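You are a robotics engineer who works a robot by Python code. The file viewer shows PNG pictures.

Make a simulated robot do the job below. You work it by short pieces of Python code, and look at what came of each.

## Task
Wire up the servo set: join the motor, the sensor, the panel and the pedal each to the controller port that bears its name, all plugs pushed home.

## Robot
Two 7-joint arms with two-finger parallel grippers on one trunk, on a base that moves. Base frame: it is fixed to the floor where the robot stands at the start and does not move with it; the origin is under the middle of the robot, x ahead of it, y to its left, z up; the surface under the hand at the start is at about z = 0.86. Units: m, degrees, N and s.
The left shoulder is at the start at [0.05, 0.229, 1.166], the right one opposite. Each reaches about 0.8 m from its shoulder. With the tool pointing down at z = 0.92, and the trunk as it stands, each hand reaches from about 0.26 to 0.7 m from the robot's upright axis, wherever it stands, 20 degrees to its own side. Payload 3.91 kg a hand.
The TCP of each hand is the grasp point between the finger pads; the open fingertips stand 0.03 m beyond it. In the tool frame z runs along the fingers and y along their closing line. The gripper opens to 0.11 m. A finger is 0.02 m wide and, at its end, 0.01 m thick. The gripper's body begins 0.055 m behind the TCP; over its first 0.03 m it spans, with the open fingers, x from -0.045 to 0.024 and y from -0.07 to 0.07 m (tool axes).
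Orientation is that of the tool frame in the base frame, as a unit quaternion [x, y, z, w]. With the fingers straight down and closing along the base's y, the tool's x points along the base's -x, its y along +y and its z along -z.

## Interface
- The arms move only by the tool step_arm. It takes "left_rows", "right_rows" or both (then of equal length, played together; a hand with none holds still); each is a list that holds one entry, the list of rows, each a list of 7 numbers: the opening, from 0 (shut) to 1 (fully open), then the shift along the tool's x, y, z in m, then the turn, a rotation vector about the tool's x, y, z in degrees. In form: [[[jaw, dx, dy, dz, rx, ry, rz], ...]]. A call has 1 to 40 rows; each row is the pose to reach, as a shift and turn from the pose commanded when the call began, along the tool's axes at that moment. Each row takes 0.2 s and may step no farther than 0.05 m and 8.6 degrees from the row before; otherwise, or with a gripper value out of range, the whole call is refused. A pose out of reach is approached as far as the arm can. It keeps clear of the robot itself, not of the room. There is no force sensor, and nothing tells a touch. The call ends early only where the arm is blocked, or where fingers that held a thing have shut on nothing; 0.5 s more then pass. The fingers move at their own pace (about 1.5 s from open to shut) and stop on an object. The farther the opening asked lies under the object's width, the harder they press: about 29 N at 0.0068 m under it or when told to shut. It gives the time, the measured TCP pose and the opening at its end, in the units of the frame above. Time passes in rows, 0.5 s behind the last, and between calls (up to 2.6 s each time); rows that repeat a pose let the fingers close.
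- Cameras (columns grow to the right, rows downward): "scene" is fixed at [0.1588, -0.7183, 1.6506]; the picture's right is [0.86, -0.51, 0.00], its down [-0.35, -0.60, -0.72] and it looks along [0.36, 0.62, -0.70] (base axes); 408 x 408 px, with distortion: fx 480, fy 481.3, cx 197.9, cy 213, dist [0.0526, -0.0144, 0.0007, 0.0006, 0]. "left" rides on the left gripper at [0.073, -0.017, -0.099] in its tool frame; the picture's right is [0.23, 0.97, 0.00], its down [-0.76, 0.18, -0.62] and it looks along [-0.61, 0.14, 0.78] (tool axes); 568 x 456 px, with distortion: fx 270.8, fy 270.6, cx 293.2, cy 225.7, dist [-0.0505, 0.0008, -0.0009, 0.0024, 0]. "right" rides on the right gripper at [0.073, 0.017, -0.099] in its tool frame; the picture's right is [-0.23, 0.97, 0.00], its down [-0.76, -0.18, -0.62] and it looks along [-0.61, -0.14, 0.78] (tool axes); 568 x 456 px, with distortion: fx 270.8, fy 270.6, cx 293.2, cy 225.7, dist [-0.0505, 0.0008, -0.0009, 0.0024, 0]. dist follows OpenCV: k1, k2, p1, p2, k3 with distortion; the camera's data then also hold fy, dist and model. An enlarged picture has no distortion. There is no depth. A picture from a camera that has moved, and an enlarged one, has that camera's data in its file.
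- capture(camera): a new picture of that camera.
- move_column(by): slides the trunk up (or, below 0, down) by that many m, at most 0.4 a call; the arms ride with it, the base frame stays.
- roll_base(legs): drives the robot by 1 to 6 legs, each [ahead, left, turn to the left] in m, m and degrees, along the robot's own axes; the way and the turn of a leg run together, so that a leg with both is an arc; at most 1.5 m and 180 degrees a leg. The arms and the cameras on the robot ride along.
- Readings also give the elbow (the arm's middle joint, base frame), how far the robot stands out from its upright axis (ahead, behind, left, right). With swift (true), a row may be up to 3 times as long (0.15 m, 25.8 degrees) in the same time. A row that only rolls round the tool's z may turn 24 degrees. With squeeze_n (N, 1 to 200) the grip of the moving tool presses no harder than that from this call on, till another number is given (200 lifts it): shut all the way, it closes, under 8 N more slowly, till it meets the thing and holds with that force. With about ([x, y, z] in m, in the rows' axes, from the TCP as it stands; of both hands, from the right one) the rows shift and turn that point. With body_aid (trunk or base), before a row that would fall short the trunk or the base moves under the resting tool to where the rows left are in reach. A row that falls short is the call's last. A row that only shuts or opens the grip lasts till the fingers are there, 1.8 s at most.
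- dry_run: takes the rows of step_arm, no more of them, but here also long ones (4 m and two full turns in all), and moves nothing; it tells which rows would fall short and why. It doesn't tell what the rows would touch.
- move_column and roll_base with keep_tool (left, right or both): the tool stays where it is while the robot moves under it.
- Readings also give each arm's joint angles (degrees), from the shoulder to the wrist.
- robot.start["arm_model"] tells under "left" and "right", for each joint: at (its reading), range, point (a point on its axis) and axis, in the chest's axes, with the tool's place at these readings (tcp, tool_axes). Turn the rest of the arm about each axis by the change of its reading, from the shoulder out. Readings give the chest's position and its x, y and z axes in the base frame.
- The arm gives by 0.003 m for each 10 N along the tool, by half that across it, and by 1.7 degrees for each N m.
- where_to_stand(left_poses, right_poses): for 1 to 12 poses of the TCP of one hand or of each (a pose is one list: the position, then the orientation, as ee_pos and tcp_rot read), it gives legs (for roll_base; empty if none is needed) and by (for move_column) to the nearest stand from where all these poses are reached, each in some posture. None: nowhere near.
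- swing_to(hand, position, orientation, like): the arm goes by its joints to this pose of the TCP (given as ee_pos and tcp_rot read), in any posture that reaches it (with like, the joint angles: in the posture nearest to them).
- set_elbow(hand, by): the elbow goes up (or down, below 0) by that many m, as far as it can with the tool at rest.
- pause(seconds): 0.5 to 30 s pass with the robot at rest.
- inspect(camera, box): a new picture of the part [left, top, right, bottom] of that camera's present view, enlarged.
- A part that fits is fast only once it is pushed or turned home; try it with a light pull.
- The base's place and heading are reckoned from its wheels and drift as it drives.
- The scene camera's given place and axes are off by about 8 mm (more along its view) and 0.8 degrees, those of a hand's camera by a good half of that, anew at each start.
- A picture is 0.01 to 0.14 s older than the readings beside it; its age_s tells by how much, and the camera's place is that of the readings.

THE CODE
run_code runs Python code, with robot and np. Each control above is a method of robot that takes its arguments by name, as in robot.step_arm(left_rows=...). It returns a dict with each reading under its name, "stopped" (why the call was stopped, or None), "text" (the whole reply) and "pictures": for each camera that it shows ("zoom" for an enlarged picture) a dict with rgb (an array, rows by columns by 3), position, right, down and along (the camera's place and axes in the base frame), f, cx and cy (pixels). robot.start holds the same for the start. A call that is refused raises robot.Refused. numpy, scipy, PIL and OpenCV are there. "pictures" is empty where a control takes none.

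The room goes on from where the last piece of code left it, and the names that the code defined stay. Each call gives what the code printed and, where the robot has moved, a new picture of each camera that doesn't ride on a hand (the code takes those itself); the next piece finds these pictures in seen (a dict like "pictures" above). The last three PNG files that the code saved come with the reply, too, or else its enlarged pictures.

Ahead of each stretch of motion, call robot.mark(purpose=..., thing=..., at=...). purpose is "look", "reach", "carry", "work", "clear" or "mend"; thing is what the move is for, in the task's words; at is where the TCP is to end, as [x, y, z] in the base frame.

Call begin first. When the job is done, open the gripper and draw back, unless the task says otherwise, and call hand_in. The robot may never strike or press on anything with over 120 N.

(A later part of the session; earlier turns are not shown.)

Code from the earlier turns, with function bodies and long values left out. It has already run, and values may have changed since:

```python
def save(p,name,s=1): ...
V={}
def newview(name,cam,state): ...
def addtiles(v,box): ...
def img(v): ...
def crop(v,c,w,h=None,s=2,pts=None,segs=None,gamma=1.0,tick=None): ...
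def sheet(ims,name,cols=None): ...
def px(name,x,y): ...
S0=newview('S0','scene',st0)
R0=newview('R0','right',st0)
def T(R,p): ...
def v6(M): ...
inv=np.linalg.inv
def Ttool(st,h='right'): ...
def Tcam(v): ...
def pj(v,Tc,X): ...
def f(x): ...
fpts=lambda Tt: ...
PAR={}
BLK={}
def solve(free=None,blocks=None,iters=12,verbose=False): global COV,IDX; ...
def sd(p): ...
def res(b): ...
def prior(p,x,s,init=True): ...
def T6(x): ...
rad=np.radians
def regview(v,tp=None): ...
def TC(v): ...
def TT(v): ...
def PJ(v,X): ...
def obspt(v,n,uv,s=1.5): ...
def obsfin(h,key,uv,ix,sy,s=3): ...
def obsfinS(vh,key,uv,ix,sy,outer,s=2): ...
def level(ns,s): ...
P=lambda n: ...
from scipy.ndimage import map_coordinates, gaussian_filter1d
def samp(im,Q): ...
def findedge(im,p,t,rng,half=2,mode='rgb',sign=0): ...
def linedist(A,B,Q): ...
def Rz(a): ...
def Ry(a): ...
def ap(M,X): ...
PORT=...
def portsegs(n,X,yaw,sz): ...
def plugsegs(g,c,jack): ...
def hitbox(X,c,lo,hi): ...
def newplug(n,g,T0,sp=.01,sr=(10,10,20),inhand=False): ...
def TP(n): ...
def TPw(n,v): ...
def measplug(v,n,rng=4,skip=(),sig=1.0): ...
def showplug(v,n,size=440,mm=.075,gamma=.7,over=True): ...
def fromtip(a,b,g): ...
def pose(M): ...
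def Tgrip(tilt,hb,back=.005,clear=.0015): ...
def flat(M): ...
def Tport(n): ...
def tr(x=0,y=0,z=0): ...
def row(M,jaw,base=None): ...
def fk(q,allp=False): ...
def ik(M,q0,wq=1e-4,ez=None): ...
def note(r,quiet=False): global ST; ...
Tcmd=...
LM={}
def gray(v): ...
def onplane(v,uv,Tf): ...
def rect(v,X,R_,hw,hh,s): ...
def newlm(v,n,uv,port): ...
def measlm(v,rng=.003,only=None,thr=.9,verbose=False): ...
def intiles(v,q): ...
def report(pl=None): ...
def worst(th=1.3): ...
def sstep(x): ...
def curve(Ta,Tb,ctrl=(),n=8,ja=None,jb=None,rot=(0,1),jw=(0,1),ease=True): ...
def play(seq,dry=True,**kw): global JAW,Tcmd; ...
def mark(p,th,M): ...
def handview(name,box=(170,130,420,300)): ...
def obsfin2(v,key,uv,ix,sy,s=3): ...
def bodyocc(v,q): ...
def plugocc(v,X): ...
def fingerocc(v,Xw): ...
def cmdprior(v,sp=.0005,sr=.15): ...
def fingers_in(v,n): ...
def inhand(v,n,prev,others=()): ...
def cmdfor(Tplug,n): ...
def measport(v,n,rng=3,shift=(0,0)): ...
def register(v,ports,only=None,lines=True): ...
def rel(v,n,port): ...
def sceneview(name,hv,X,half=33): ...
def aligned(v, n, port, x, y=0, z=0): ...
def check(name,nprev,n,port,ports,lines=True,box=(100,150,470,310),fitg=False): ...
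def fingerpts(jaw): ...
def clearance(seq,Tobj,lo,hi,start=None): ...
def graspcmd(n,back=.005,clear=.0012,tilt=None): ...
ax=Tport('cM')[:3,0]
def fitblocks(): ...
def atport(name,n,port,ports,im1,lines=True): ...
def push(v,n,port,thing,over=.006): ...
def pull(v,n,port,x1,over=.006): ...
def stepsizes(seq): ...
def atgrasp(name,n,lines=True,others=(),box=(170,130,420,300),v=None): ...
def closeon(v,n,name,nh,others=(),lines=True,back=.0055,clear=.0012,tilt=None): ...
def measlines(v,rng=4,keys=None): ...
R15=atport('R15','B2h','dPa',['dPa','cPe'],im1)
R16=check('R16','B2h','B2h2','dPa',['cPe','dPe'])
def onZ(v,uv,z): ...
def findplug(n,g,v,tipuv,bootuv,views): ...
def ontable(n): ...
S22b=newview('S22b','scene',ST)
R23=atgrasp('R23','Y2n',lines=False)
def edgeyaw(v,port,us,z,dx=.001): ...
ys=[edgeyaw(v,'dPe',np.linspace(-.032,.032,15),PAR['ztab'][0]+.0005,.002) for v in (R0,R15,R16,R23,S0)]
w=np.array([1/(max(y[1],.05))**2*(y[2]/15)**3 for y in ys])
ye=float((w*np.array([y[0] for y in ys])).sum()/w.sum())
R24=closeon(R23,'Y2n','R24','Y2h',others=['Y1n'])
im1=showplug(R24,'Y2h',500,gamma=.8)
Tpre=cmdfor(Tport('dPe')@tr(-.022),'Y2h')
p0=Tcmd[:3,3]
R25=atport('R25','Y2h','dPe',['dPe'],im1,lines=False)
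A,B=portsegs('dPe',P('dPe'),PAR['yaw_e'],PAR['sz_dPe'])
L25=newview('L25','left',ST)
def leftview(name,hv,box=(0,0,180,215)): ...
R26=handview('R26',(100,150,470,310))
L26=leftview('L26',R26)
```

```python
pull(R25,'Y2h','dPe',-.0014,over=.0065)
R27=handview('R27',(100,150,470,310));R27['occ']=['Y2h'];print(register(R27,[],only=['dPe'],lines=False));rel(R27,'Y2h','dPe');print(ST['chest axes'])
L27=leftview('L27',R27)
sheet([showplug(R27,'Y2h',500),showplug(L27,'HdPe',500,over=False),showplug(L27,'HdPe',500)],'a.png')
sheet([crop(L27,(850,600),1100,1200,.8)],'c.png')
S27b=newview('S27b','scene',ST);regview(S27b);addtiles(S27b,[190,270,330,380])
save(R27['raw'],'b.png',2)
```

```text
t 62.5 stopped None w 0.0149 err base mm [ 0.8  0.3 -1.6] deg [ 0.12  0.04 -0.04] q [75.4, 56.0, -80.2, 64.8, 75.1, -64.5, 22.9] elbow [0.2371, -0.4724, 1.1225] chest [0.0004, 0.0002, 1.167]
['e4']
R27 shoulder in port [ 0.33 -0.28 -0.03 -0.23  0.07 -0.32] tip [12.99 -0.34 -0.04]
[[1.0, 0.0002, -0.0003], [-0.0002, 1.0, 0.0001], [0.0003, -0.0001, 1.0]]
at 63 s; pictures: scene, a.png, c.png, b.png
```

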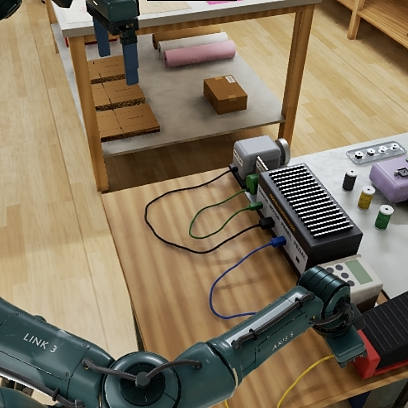

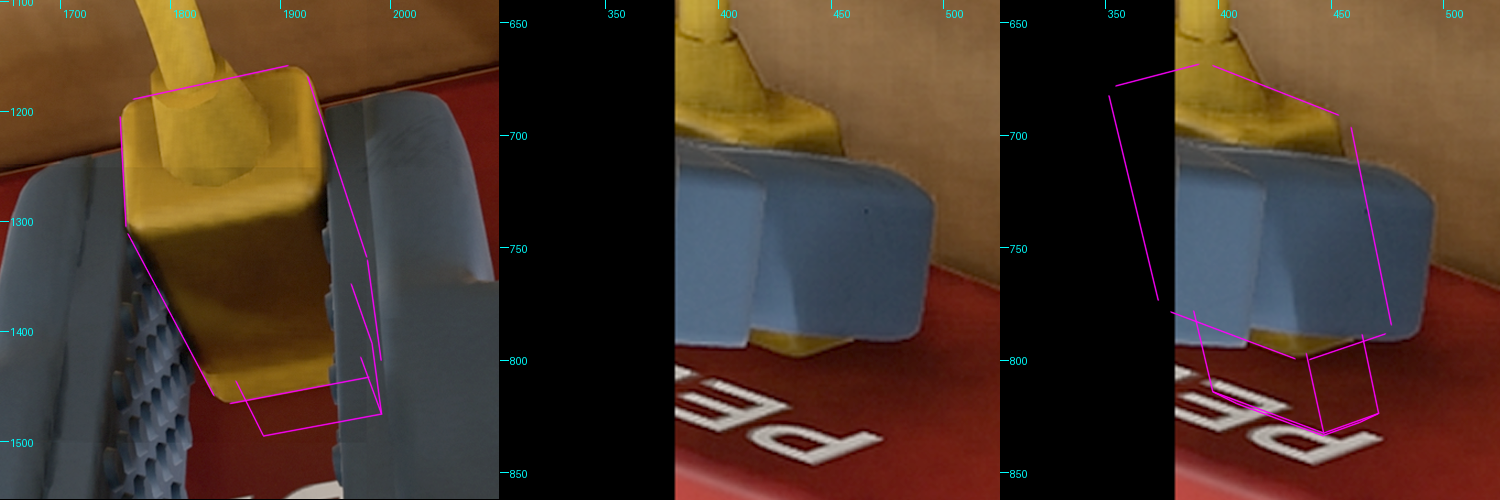

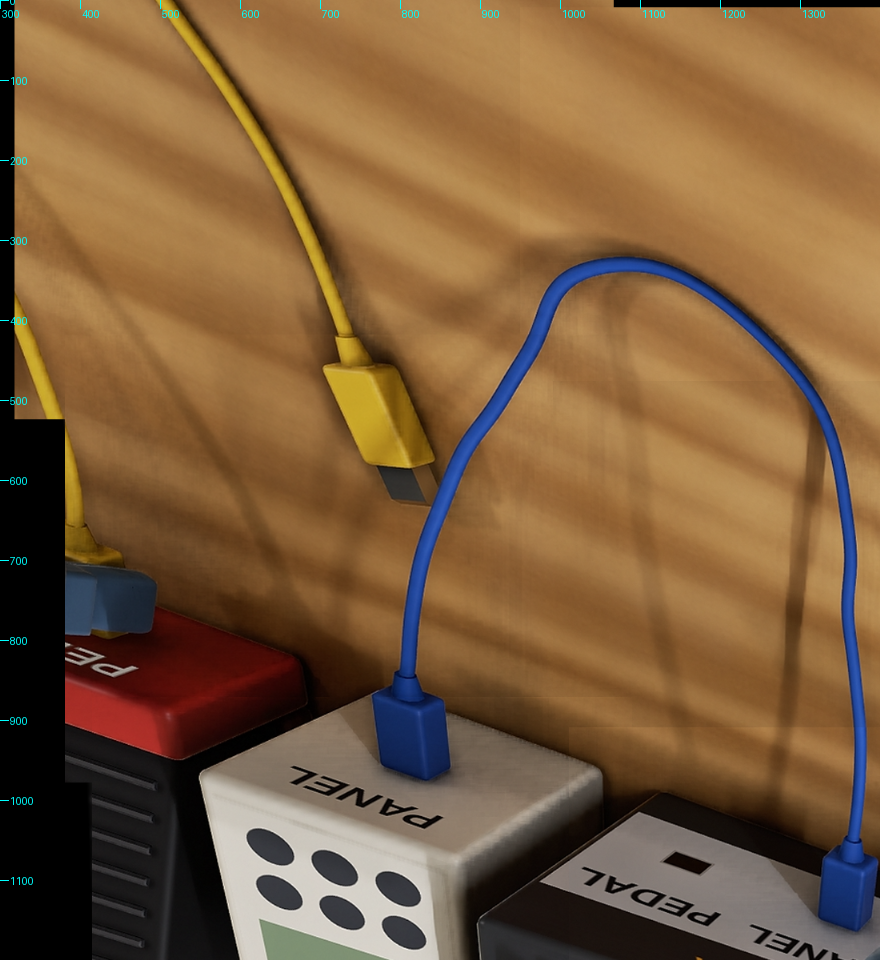

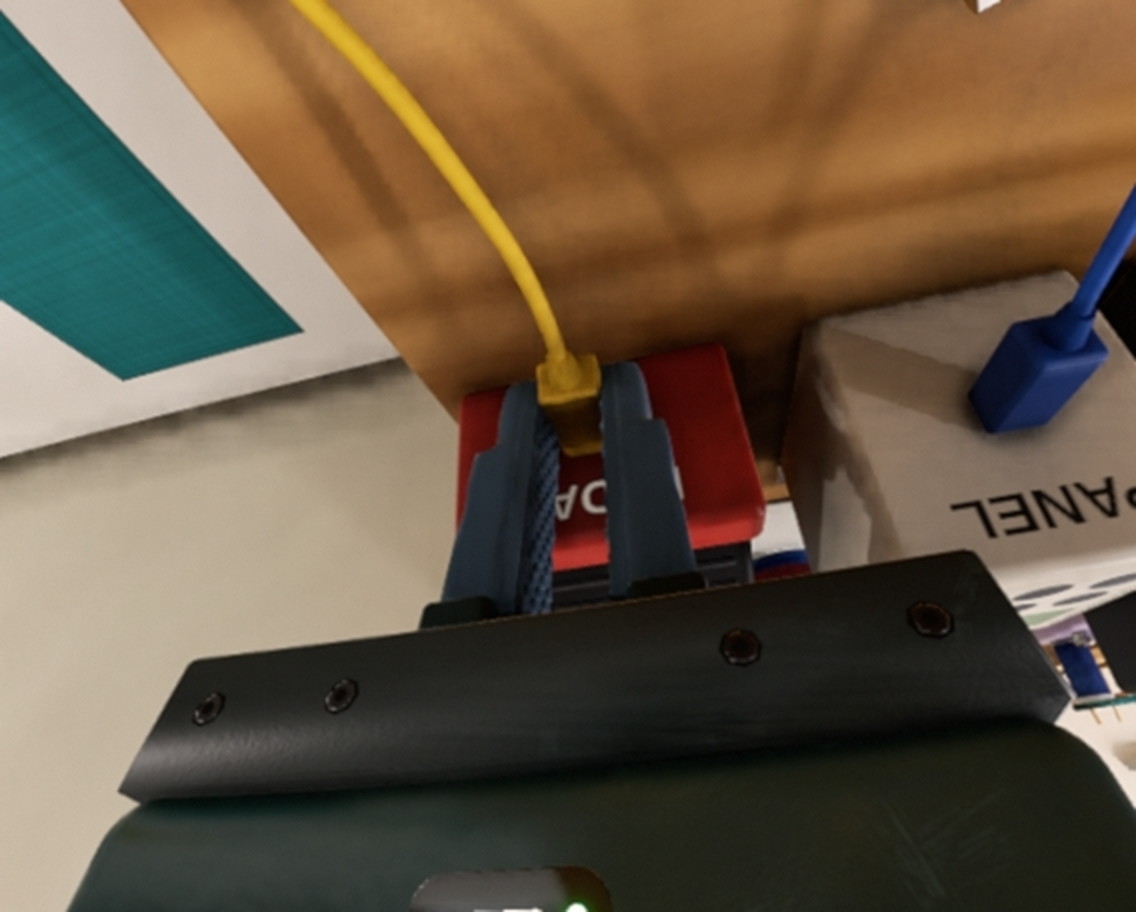

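```python
findplug('Y1m','Y',L27,px('c.png',409,503),px('c.png',346,337),[L27])
from scipy.ndimage import distance_transform_edt as edt
def bluemask(v):
    a=img(v).astype(int);return (a[...,2]>a[...,0]+25)&(a[...,2]>a[...,1]+10)
dS=edt(bluemask(S22b));dL=edt(bluemask(L27))
CAB=[]
for x in np.arange(.485,.612,.005):
    yy,zz=np.meshgrid(np.arange(-.38,-.27,.0003),np.arange(.862,.915,.0003));X=np.c_[np.full(yy.size,x),yy.ravel(),zz.ravel()]
    a=PJ(S22b,X);b=PJ(L27,X);sc=map_coordinates(dS,a.T[::-1],order=1)*map_coordinates(dL,b.T[::-1],order=1)
    CAB.append((X*(sc**2)[:,None]).sum(0)/(sc**2).sum())
CAB=np.array(CAB);print(np.c_[CAB*1000,ap(inv(TP('Y1m')),CAB)*1000].round(1))
sheet([crop(L27,(850,600),500,600,1.2,pts=PJ(L27,CAB)),showplug(L27,'Y1m',600)],'a.png')
```

```text
Y1m [ 550.26 -363.61  869.02    7.78   -0.07   -0.  ] [np.float64(0.98)]
[[ 485.  -298.5  870.8  -55.8   73.3    1.9]
 [ 490.  -300.8  872.5  -51.2   70.4    3.5]
 [ 495.  -302.9  874.1  -46.5   67.6    5.1]
 [ 500.  -305.4  875.8  -41.9   64.5    6.9]
 [ 505.  -308.4  877.4  -37.4   60.8    8.4]
 [ 510.  -311.6  879.3  -32.8   56.9   10.3]
 [ 515.  -314.6  880.9  -28.3   53.3   11.9]
 [ 520.  -317.8  882.6  -23.8   49.4   13.6]
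 [ 525.  -321.5  884.4  -19.3   45.2   15.4]
 [ 530.  -325.1  886.1  -14.8   40.9   17.1]
 [ 535.  -328.2  887.6  -10.3   37.1   18.6]
 [ 540.  -330.9  889.3   -5.7   33.8   20.3]
 [ 545.  -333.3  890.8   -1.1   30.8   21.8]
 [ 550.  -335.5  892.3    3.6   27.8   23.3]
 [ 555.  -337.9  893.7    8.2   24.8   24.7]
 [ 560.  -340.2  895.2   12.8   21.8   26.2]
 [ 565.  -342.5  896.5   17.5   19.    27.5]
 [ 570.  -344.5  897.8   22.2   16.3   28.8]
 [ 575.  -346.2  899.1   26.9   13.9   30.1]
 [ 580.  -347.8  900.3   31.6   11.6   31.3]
 [ 585.  -349.3  901.4   36.4    9.4   32.3]
 [ 590.  -350.8  902.5   41.1    7.3   33.4]
 [ 595.  -352.2  903.4   45.9    5.2   34.3]
 [ 600.  -353.5  904.2   50.7    3.3   35.2]
 [ 605.  -354.8  905.    55.5    1.4   35.9]
 [ 610.  -356.3  906.9   60.2   -0.8   37.8]]
at 63 s; pictures: a.png
```

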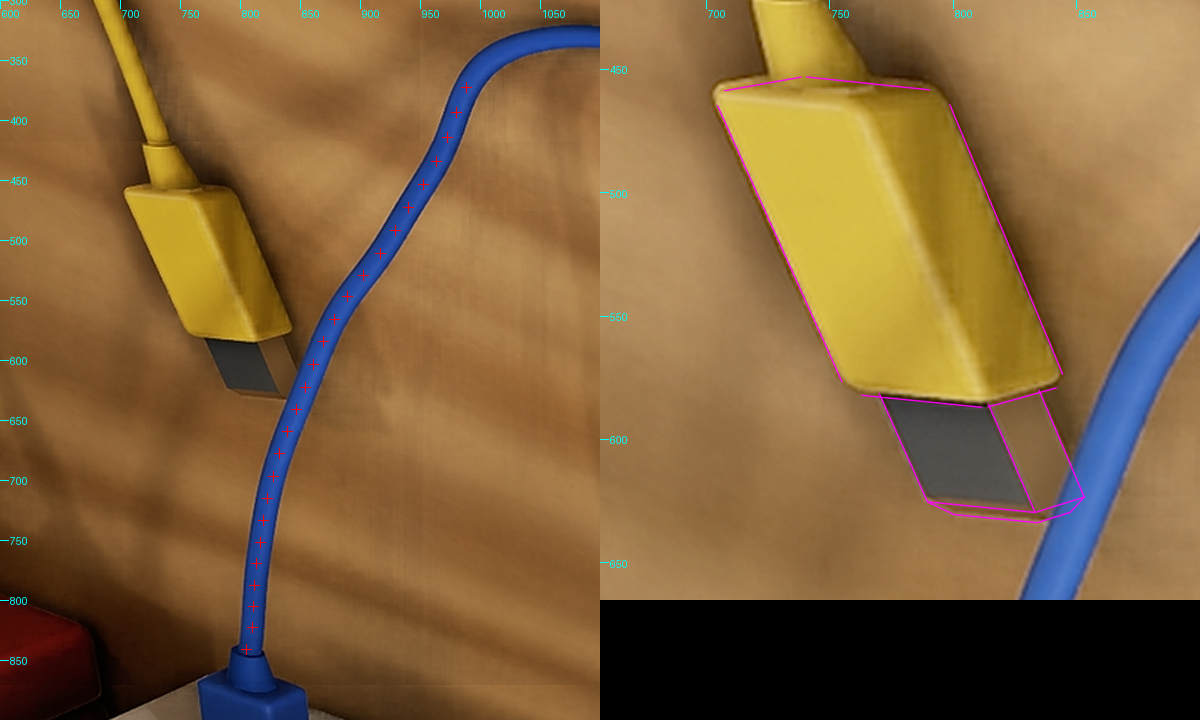

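```python
from scipy.spatial import cKDTree
CD=np.array([np.interp(np.linspace(0,len(CAB)-1,200),np.arange(len(CAB)),CAB[:,k]) for k in range(3)]).T;kd=cKDTree(CD)
def cabclear(seq,extra=None): return [round(float(kd.query(ap(M,fingerpts(j) if extra is None else np.r_[fingerpts(.14),extra]))[0].min()*1000-2.3),1) for M,j in seq]
Tg=tr(z=.0007)@graspcmd('Y1m',back=.006);p0=Tcmd[:3,3]
seq=curve(Tcmd,Tg,[p0+[0,0,.04]-ax*.014,p0+[0,0,.05]-ax*.03,Tg[:3,3]+[-.015,-.003,.07],Tg[:3,3]+[-.012,-.002,.045]],n=13,ja=.029/.11,rot=(.15,.8))
c1=clearance(seq,Tport('dPe'),[-.1,-.008,-.007],[0,.008,.007],(Tcmd,.029/.11));c2=clearance(seq,TP('Y1m'),[-.03,-.008,-.007],[.013,.008,.007],(Tcmd,.029/.11));c3=cabclear(seq);print(c1,c2,c3,stepsizes(seq))
assert min(c1+c2+c3)>3
d=robot.dry_run(right_rows=[[row(M,j) for M,j in seq]]);print(d['text'])
assert 'every row' in d['text']
mark('clear','yellow plug in the pedal',seq[3][0])
play([(Tcmd,.029/.11)],dry=False)
mark('reach','second plug of the yellow lead, for the PEDAL port',Tg)
play(seq)
R28=atgrasp('R28','Y1m',lines=False)
```

```text
[5.8, 5.9, 6.8, 13.8, 22.5, 27.2, 28.0, 30.6, 37.2, 45.5, 50.5, 51.6, 51.7] [83.9, 83.7, 81.7, 75.8, 66.8, 56.9, 47.9, 40.6, 28.4, 13.5, 6.3, 6.3, 6.4] [83.5, 83.4, 81.8, 76.7, 68.4, 58.8, 48.4, 37.7, 24.9, 11.5, 8.6, 9.6, 9.6] (np.float64(0.0219), np.float64(3.53))
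every row is in reach
t 63.1 stopped None w 0.0291 err base mm [ 0.7 -1.   0.2] deg [-0.07 -0.04  0.23] q [75.4, 56.1, -80.2, 65.1, 75.0, -64.5, 23.1] elbow [0.2325, -0.4747, 1.1228] chest [0.0, 0.0004, 1.167]
t 66.0 stopped None w 0.0291 err base mm [ 0.2 -1.  -0.6] deg [-0.06 -0.1  -0.09] q [71.3, 66.1, -83.1, 95.2, 72.6, -60.3, 24.4] elbow [0.185, -0.505, 1.1209] chest [0.0, 0.0004, 1.1665]
[[-23.4  15.6  -5.3]
 [-23.3 -13.5  -5.3]
 [ -5.3  15.6   2. ]
 [ -5.2 -13.5   2. ]]
est-cmd [0.3654 1.0963 0.028 ] rms 0.653413366630245
at 66 s; pictures: scene, a.png
```

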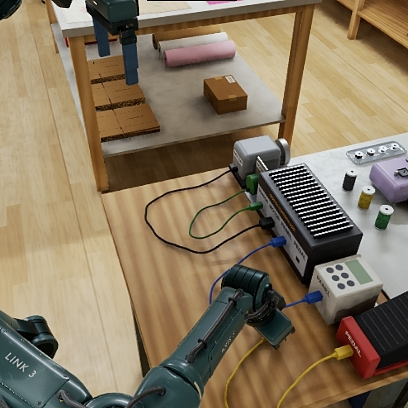

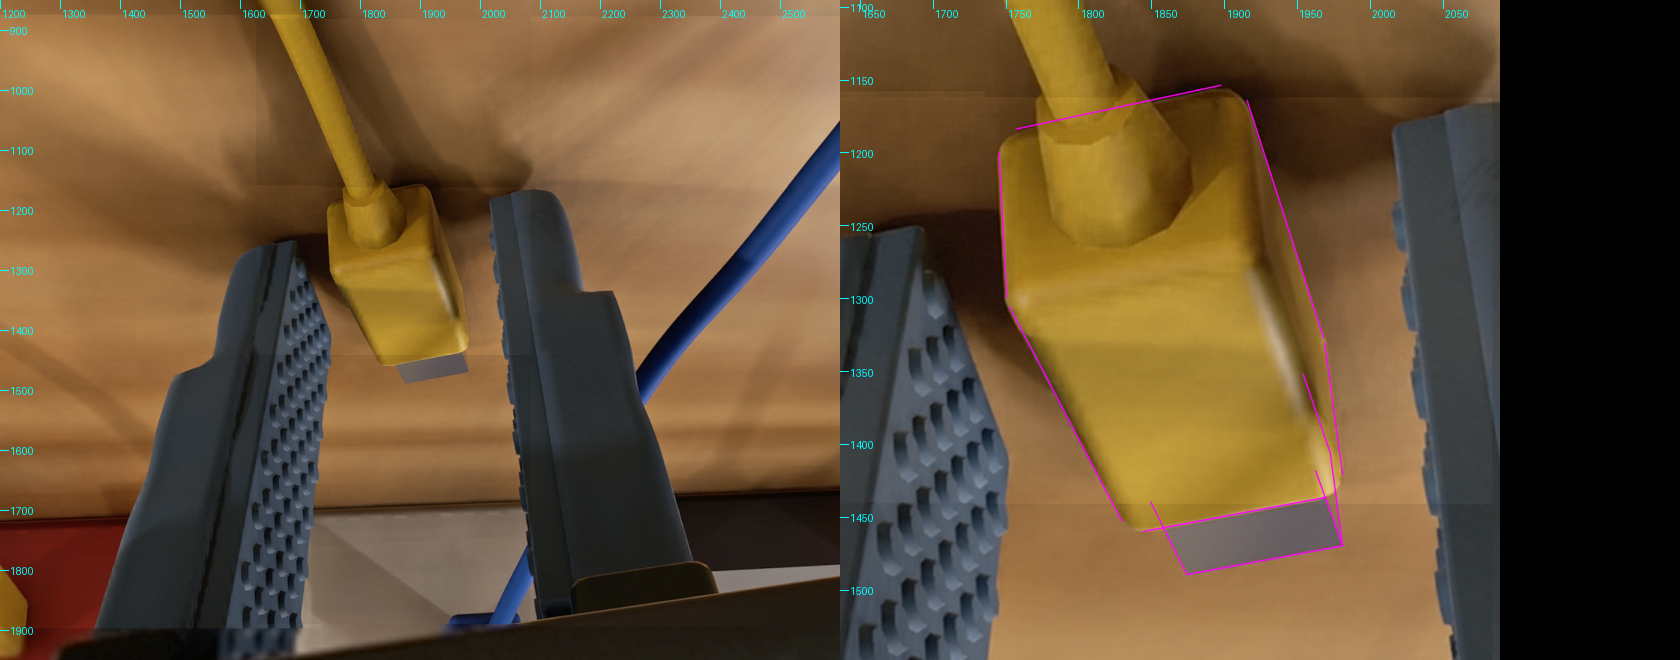

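```python
for rng in (10,5):
    measlines(R28,rng,keys=['pb']);measplug(R28,'Y1m',4,sig=2);solve(free=['q_Y1m','t_R28'],iters=4)
print(fingers_in(R28,'Y1m'))
R29=closeon(R28,'Y1m','R29','Y1h',back=.0058)
im1=showplug(R29,'Y1h',500,gamma=.8)
assert abs(res('grab:Y1h')).max()<4 and .013<ST['right_grip_width']<.017
Tpre=cmdfor(Tport('cPe')@tr(-.022),'Y1h');p0=Tcmd[:3,3]
seq=curve(Tcmd,Tpre,[p0+[-.004,-.003,.055],p0+[-.004,0,.085],Tpre[:3,3]-ax*.05+[0,-.005,.03],Tpre[:3,3]-ax*.025],n=14,rot=(.2,.85))
ex=ap(TP('Y1h'),[[x,y,z] for x in np.linspace(-.04,.013,12) for y in (-.008,.008) for z in (-.007,.007)])
c3=cabclear(seq,ex);c1=clearance([(M,.14) for M,j in seq],Tport('cPa'),[-.14,-.008,-.03],[0,.008,.008]);print(c3,c1,stepsizes(seq));assert min(c3+c1)>5
mark('carry','second plug of the yellow lead, to the PEDAL port',cmdfor(Tport('cPe'),'Y1h'))
play(seq)
R30=atport('R30','Y1h','cPe',['cPe'],im1)
```

```text
[[-23.5  15.7  -5.3]
 [-23.7 -13.4  -4.9]
 [ -5.4  15.6   1.9]
 [ -5.5 -13.5   2.3]]
corr [ 0.5009 -1.1832  0.3042] [-0.1006 -0.0662 -0.3304]
t 66.7 stopped None w 0.0152 err base mm [ 0.9 -1.1 -0.8] deg [-0.16 -0.03 -0.19] q [71.2, 66.4, -83.0, 95.0, 73.0, -60.1, 23.3] elbow [0.1886, -0.507, 1.1212] chest [0.0, 0.0004, 1.1665]
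in hand [ -15.47   -0.08   32.66  179.55  -21.75 -179.61] world [ 550.29 -364.78  868.95    8.87   -0.21    0.25] [-0.0817  0.2145 -0.4101]
[[-24.1   7.8  -5.2]
 [-24.2  -7.4  -5.1]
 [ -6.    7.7   2.1]
 [ -6.1  -7.5   2.1]]
[16.3, 14.3, 11.1, 8.7, 15.9, 21.3, 29.9, 34.5, 44.3, 55.9, 65.4, 70.6, 72.1, 72.3] [148.4, 148.5, 148.6, 145.3, 134.7, 118.1, 99.2, 80.2, 62.6, 47.6, 37.5, 32.9, 31.9, 31.9] (np.float64(0.0215), np.float64(3.3))
t 69.9 stopped None w 0.0152 err base mm [-0.4 -1.2 -1.3] deg [-0.2   0.19 -0.04] q [78.2, 39.5, -81.9, 76.4, 64.6, -74.3, 50.5] elbow [0.299, -0.4111, 1.118] chest [0.001, -0.0, 1.1673]
['c6', 'c7', 'c8', 'a0', 'a1', 'a2']
R30 shoulder in port [-22.67   0.23  -0.98   0.23   0.2    0.19] tip [-10.     0.29  -1.02]
at 70 s; pictures: scene, a.png, b.png
```

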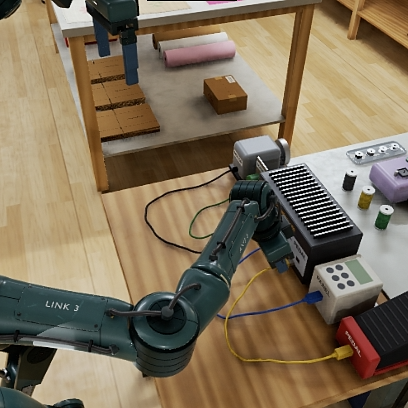

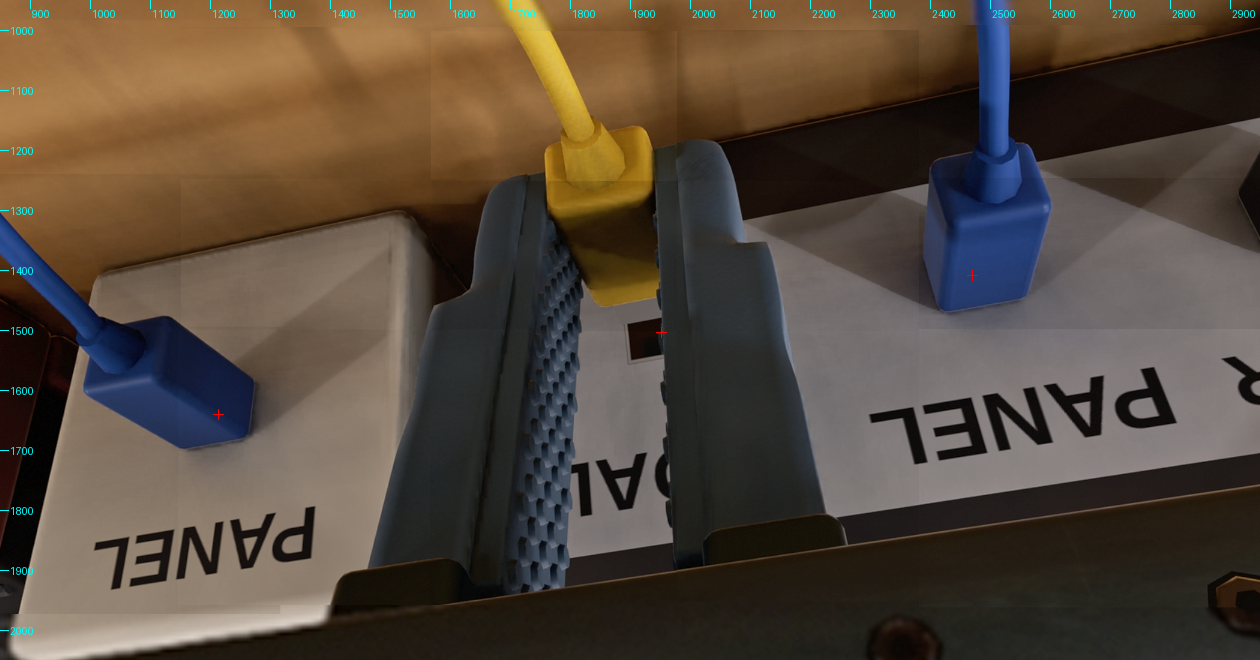

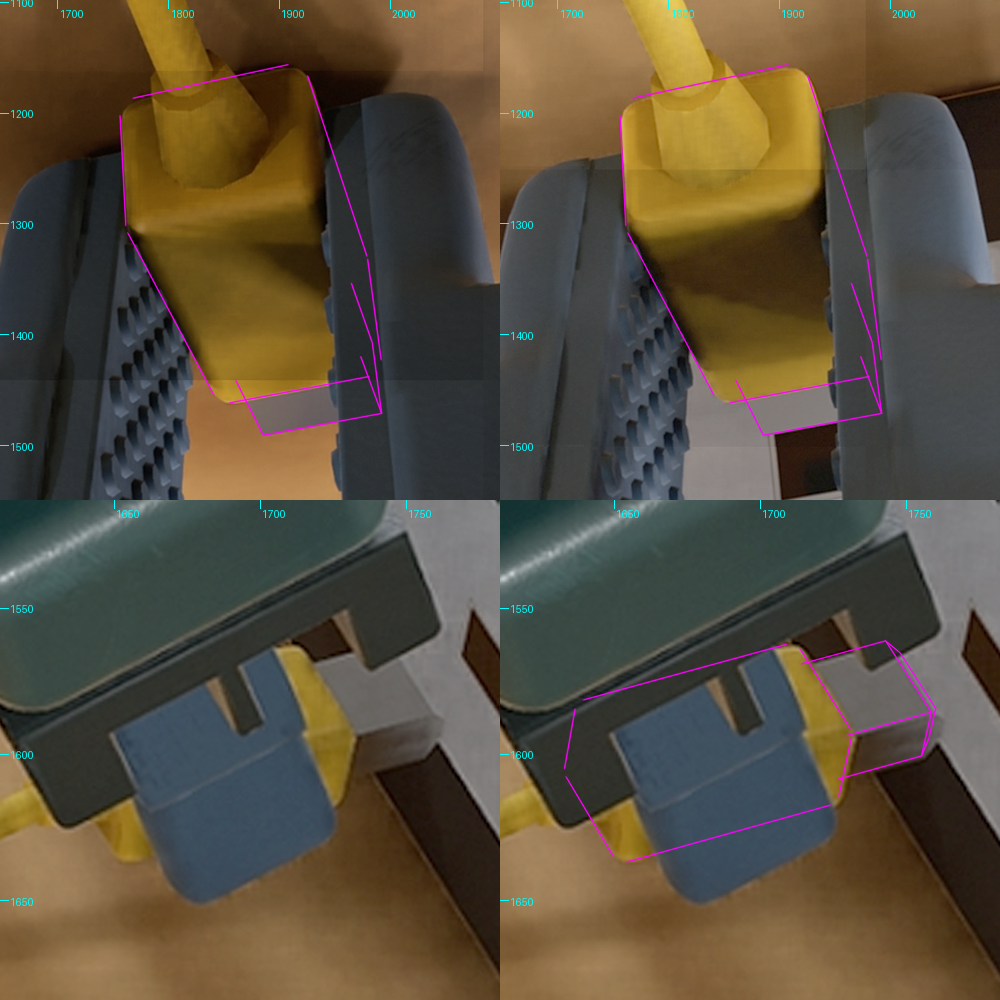

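```python
for rng in (4,3):
    measplug(V['S30'],'Y1h',rng,sig=.8);measplug(R30,'Y1h',4,sig=2);solve(free=['q_Y1h'],iters=4)
print(res('plug:S30:Y1h').round(1));M=rel(R30,'Y1h','cPe')
assert abs(M[1,3])<.001 and -.002<M[2,3]<0 and abs(M[0,3]+.0225)<.001
push(R30,'Y1h','cPe','yellow plug into the PEDAL port',over=.0068)
R31=handview('R31',(100,150,470,310));R31['occ']=['Y1h'];print(register(R31,[]));rel(R31,'Y1h','cPe');print(ST['chest axes'])
S31=sceneview('S31',R31,P('cPe'))
sheet([showplug(R31,'Y1h',500),showplug(S31,'HcPe',500,over=False),showplug(S31,'HcPe',500)],'a.png')
```

```text
[]
R30 shoulder in port [-22.64   0.24  -0.97   0.3    0.25   0.37] tip [-9.98  0.31 -1.02]
t 72.0 stopped None w 0.0152 err base mm [-6.2  1.1 -0.7] deg [ 0.25  1.05 -0.14] q [78.9, 35.0, -81.3, 67.2, 65.4, -74.3, 45.8] elbow [0.3113, -0.393, 1.1181] chest [-0.0015, -0.0001, 1.1668]
['c6', 'c7', 'c8', 'a0', 'a1', 'a2']
R31 shoulder in port [-0.3   0.22  0.43 -0.14  0.82 -0.41] tip [12.36  0.19  0.25]
[[1.0, -0.0002, 0.0018], [0.0002, 1.0, -0.0002], [-0.0018, 0.0002, 1.0]]
at 72 s; pictures: scene, a.png
```

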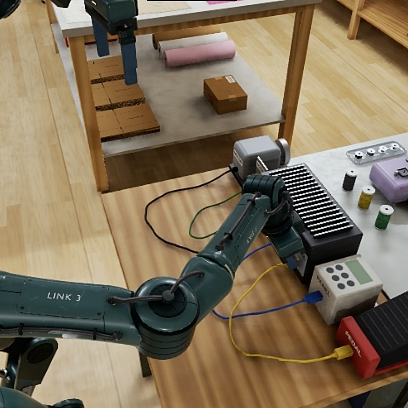

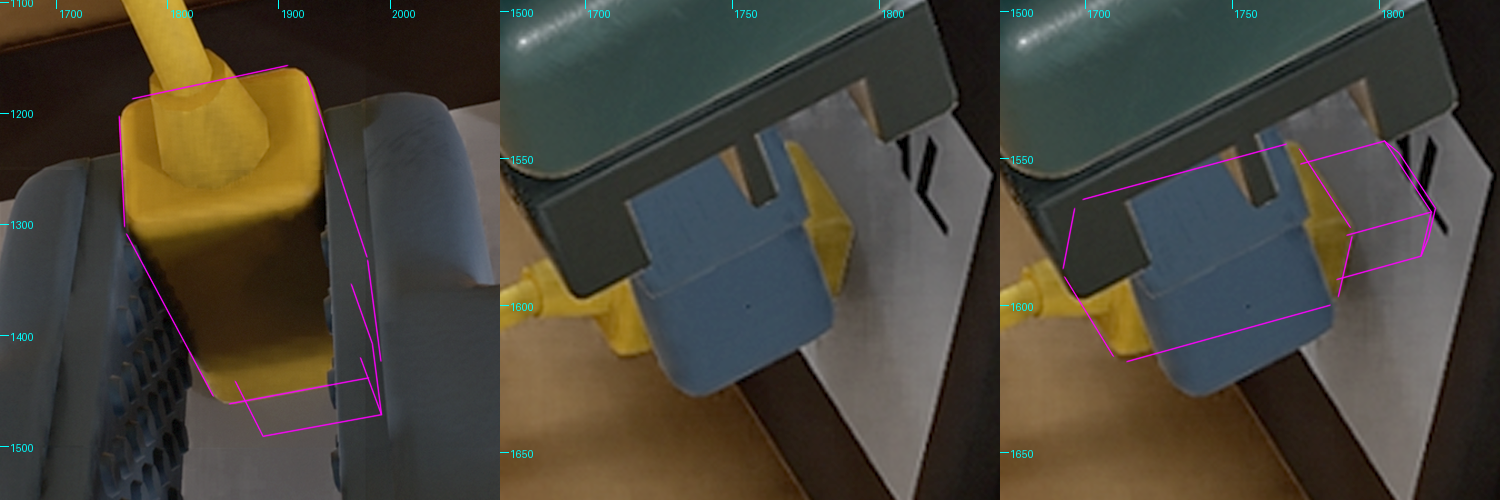

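```python
pull(R30,'Y1h','cPe',-.0019,over=.0068)
R32=handview('R32',(100,150,470,310));R32['occ']=['Y1h'];print(register(R32,[]));rel(R32,'Y1h','cPe');print(ST['chest axes'])
S32=sceneview('S32',R32,P('cPe'))
sheet([showplug(R32,'Y1h',500),showplug(S32,'HcPe',500,over=False),showplug(S32,'HcPe',500)],'a.png')
```

```text
t 72.9 stopped None w 0.0152 err base mm [ 1.9 -0.6 -1.6] deg [0.19 0.01 0.14] q [78.7, 36.0, -81.3, 69.2, 64.4, -73.7, 47.2] elbow [0.3089, -0.396, 1.1185] chest [-0.0, 0.0001, 1.1667]
['c6', 'c7', 'c8', 'a0', 'a1', 'a2']
R32 shoulder in port [-0.29  0.22  0.32 -0.18 -0.12 -0.26] tip [12.37  0.19  0.35]
[[1.0, 0.0002, -0.0004], [-0.0002, 1.0, 0.0001], [0.0004, -0.0001, 1.0]]
at 73 s; pictures: scene, a.png
```

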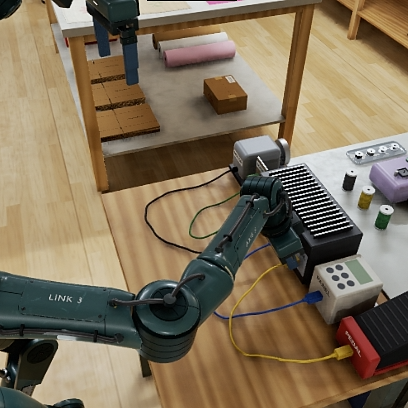

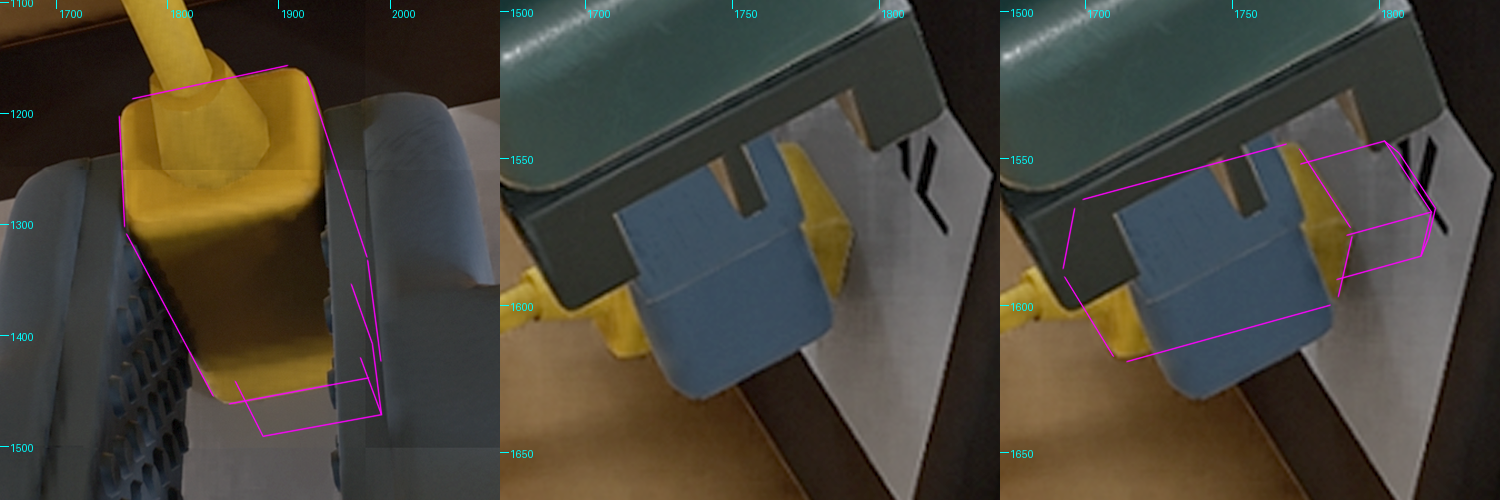

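```python
p0=Tcmd[:3,3];Te=T(Tcmd[:3,:3],p0-ax*.18+[0,0,.14])
seq=curve(Tcmd,Te,[p0+[0,0,.09]-ax*.03],n=11,ja=.031/.11,jb=1.0,jw=(.35,.95))
c1=clearance(seq,Tport('cPe'),[-.12,-.008,-.007],[0,.008,.007],(Tcmd,.031/.11));c2=clearance(seq,Tport('cPa'),[-.12,-.008,-.007],[0,.008,.007],(Tcmd,.031/.11));print(c1,c2,stepsizes(seq));assert min(c1+c2)>4
d=robot.dry_run(right_rows=[[row(M,j) for M,j in seq]]);assert 'every row' in d['text'],d['text']
mark('clear','yellow plug in the PEDAL port',Te)
play([(Tcmd,.031/.11)],dry=False);play(seq)
SF=newview('SF','scene',ST);regview(SF);addtiles(SF,[130,130,408,408])
RF=handview('RF',(120,150,470,315));print(register(RF,[]))
sheet([crop(SF,(1620,1630),1620,1620,0.7)],'a.png')
sheet([showplug(SF,'H'+n,300,over=o) for o in (False,True) for n in PORT]+[showplug(RF,'H'+n,300,over=False) for n in PORT],'b.png',6)
sheet([crop(RF,(1900,1500),2100,1000,.65,gamma=.8)],'c.png')
```

```text
[7.3, 7.4, 15.6, 34.6, 55.8, 76.3, 94.3, 112.5, 131.1, 145.8, 155.0] [24.2, 24.3, 27.8, 41.2, 58.7, 76.0, 91.9, 108.7, 126.3, 139.9, 148.0] (np.float64(0.0321), np.float64(0.0))
t 73.7 stopped None w 0.0308 err base mm [-0.5  0.  -0.3] deg [0.19 0.01 0.14] q [78.6, 36.3, -81.2, 69.7, 64.4, -73.8, 47.4] elbow [0.3076, -0.3973, 1.1201] chest [0.0009, 0.0011, 1.1663]
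t 76.3 stopped None w 0.1098 err base mm [-0.  -0.   0.3] deg [-0.26  0.06  0.22] q [90.0, 53.7, -73.8, 116.9, 75.9, -98.6, 71.8] elbow [0.2477, -0.4672, 1.1687] chest [-0.0, -0.001, 1.1656]
['c0', 'c6', 'c7', 'c8', 'c9', 'c10', 'c11', 'a0', 'a1', 'a2']
at 76 s; pictures: scene, a.png, b.png, c.png
```

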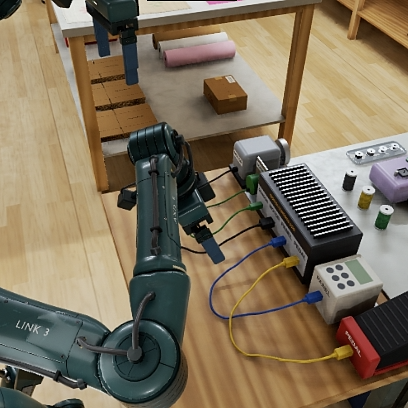

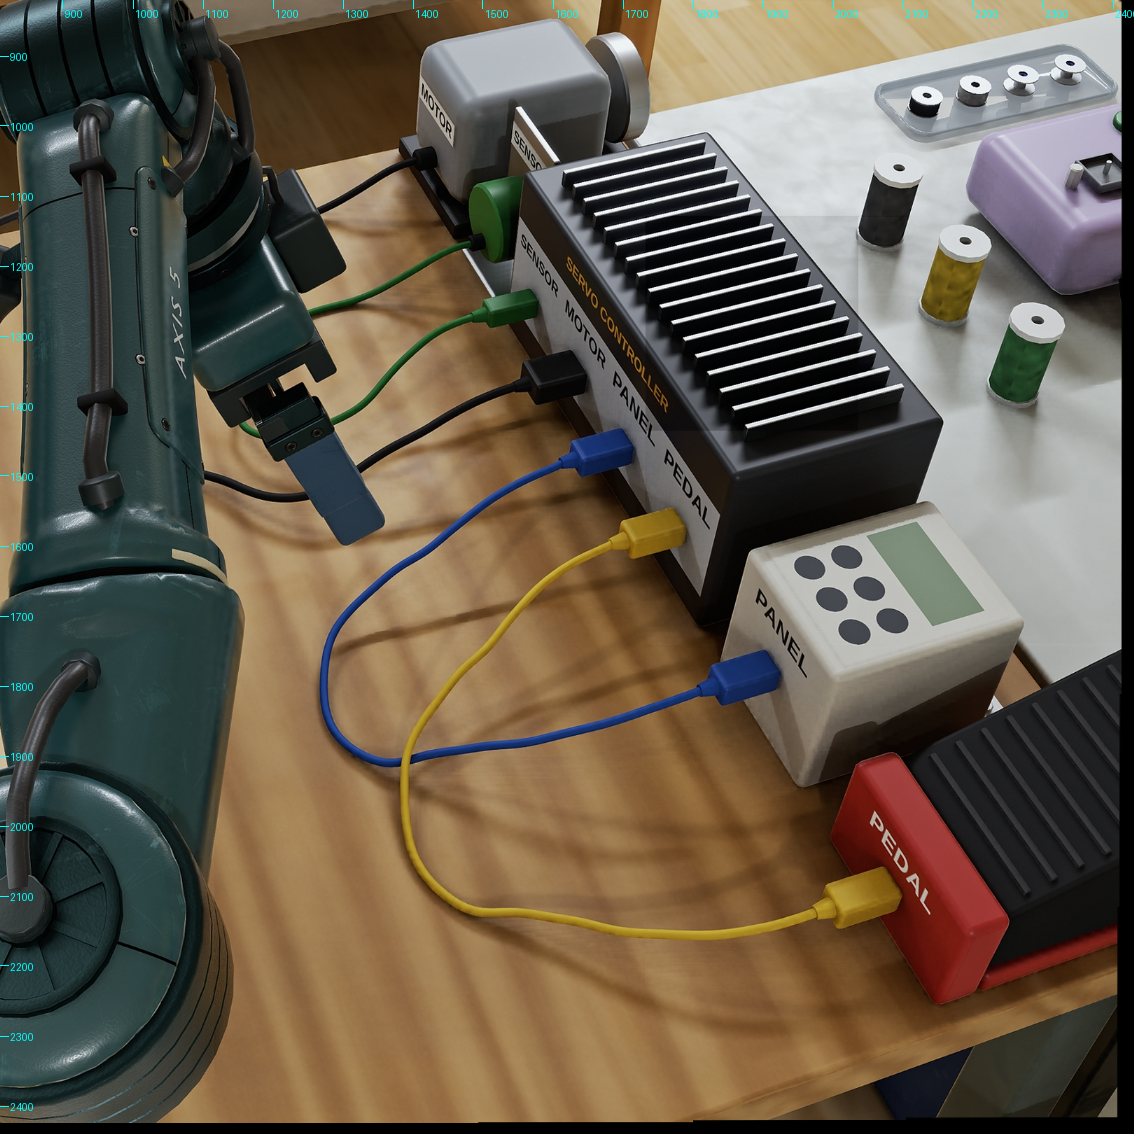

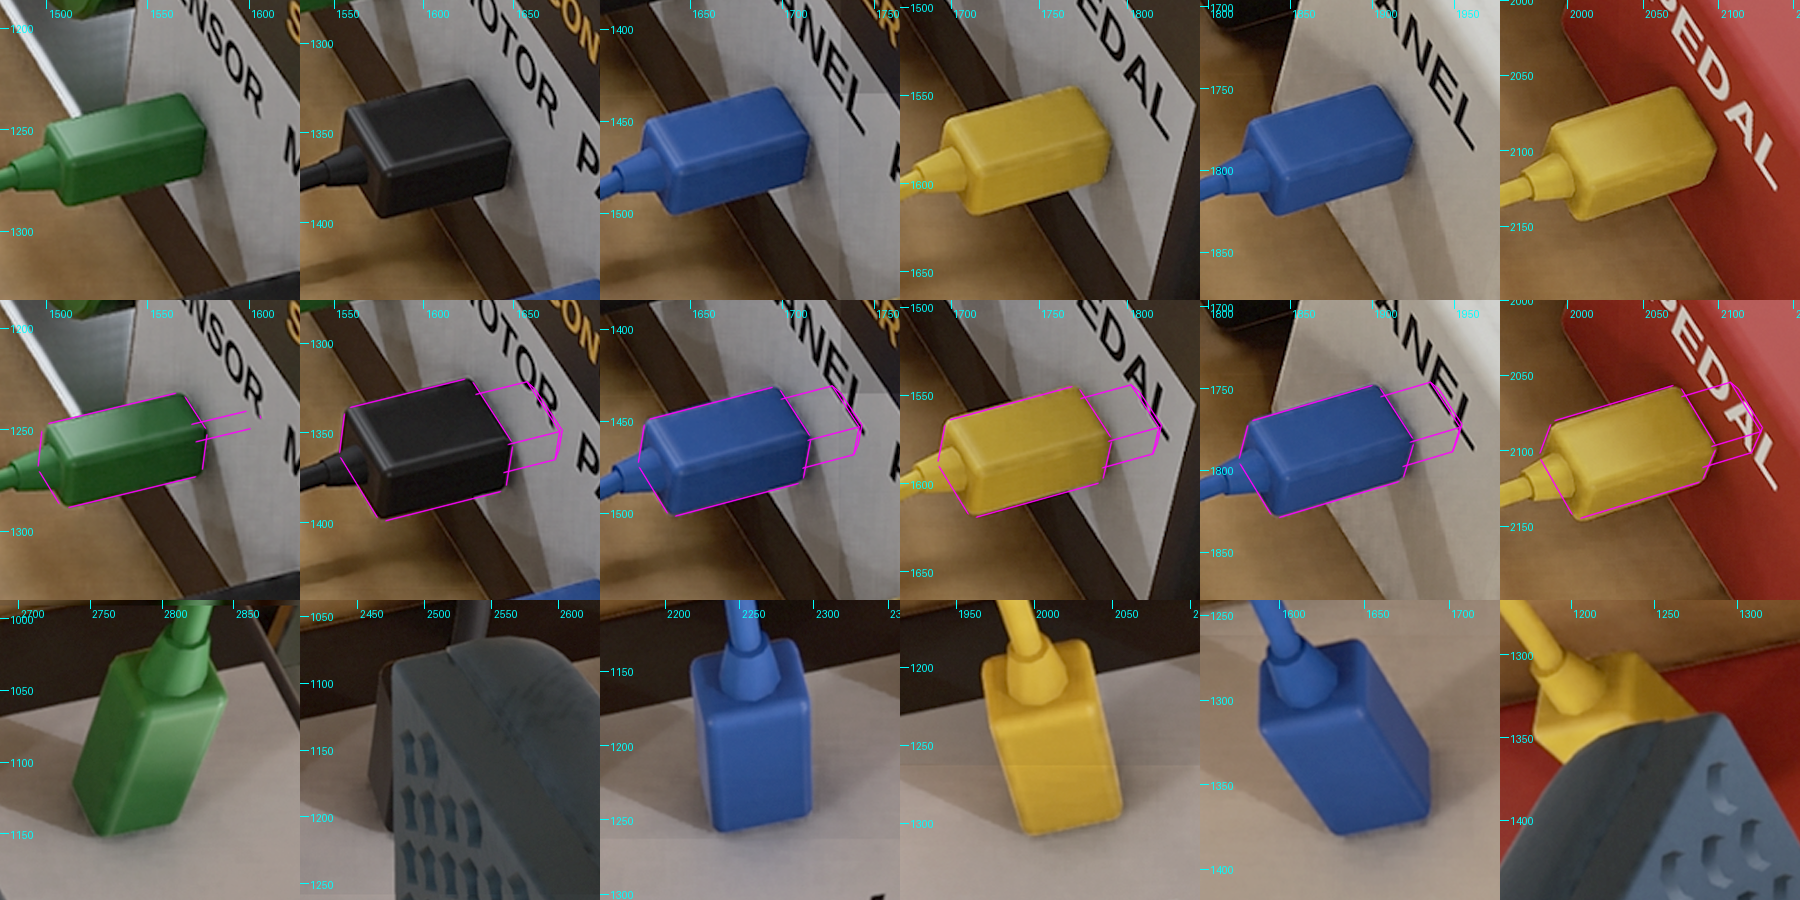

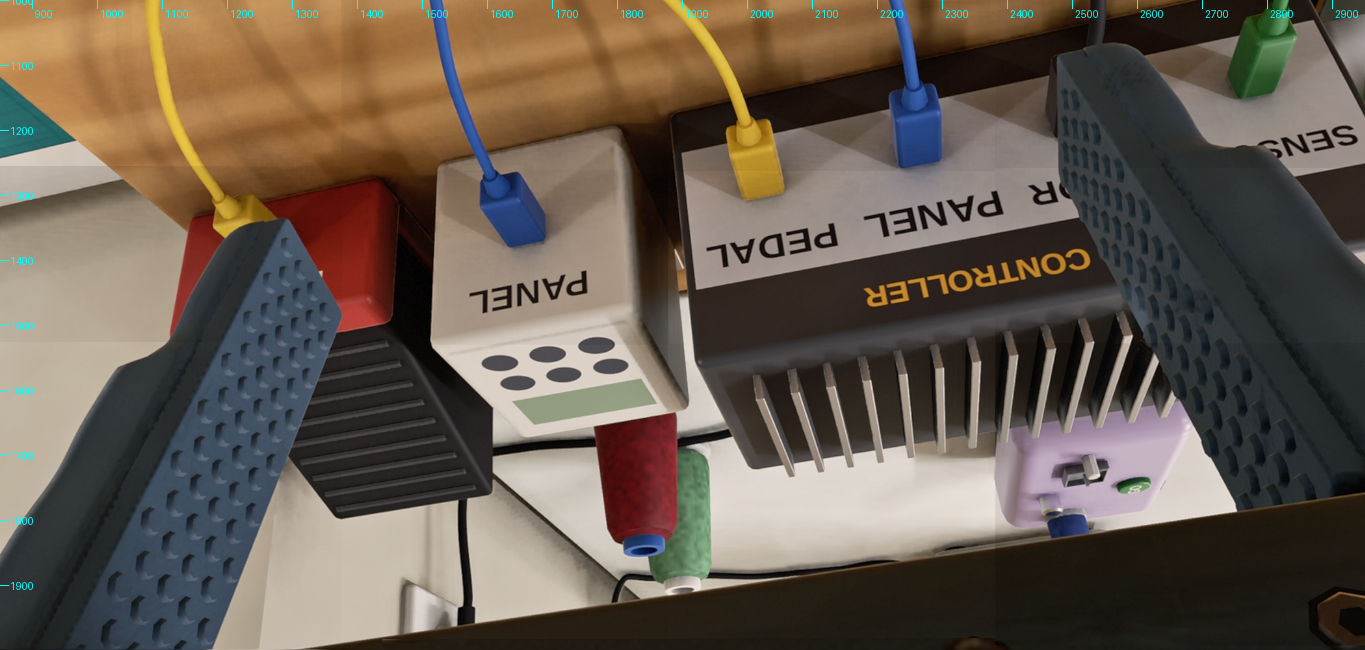

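Request:
hand_in()

```text
Handed in.
```

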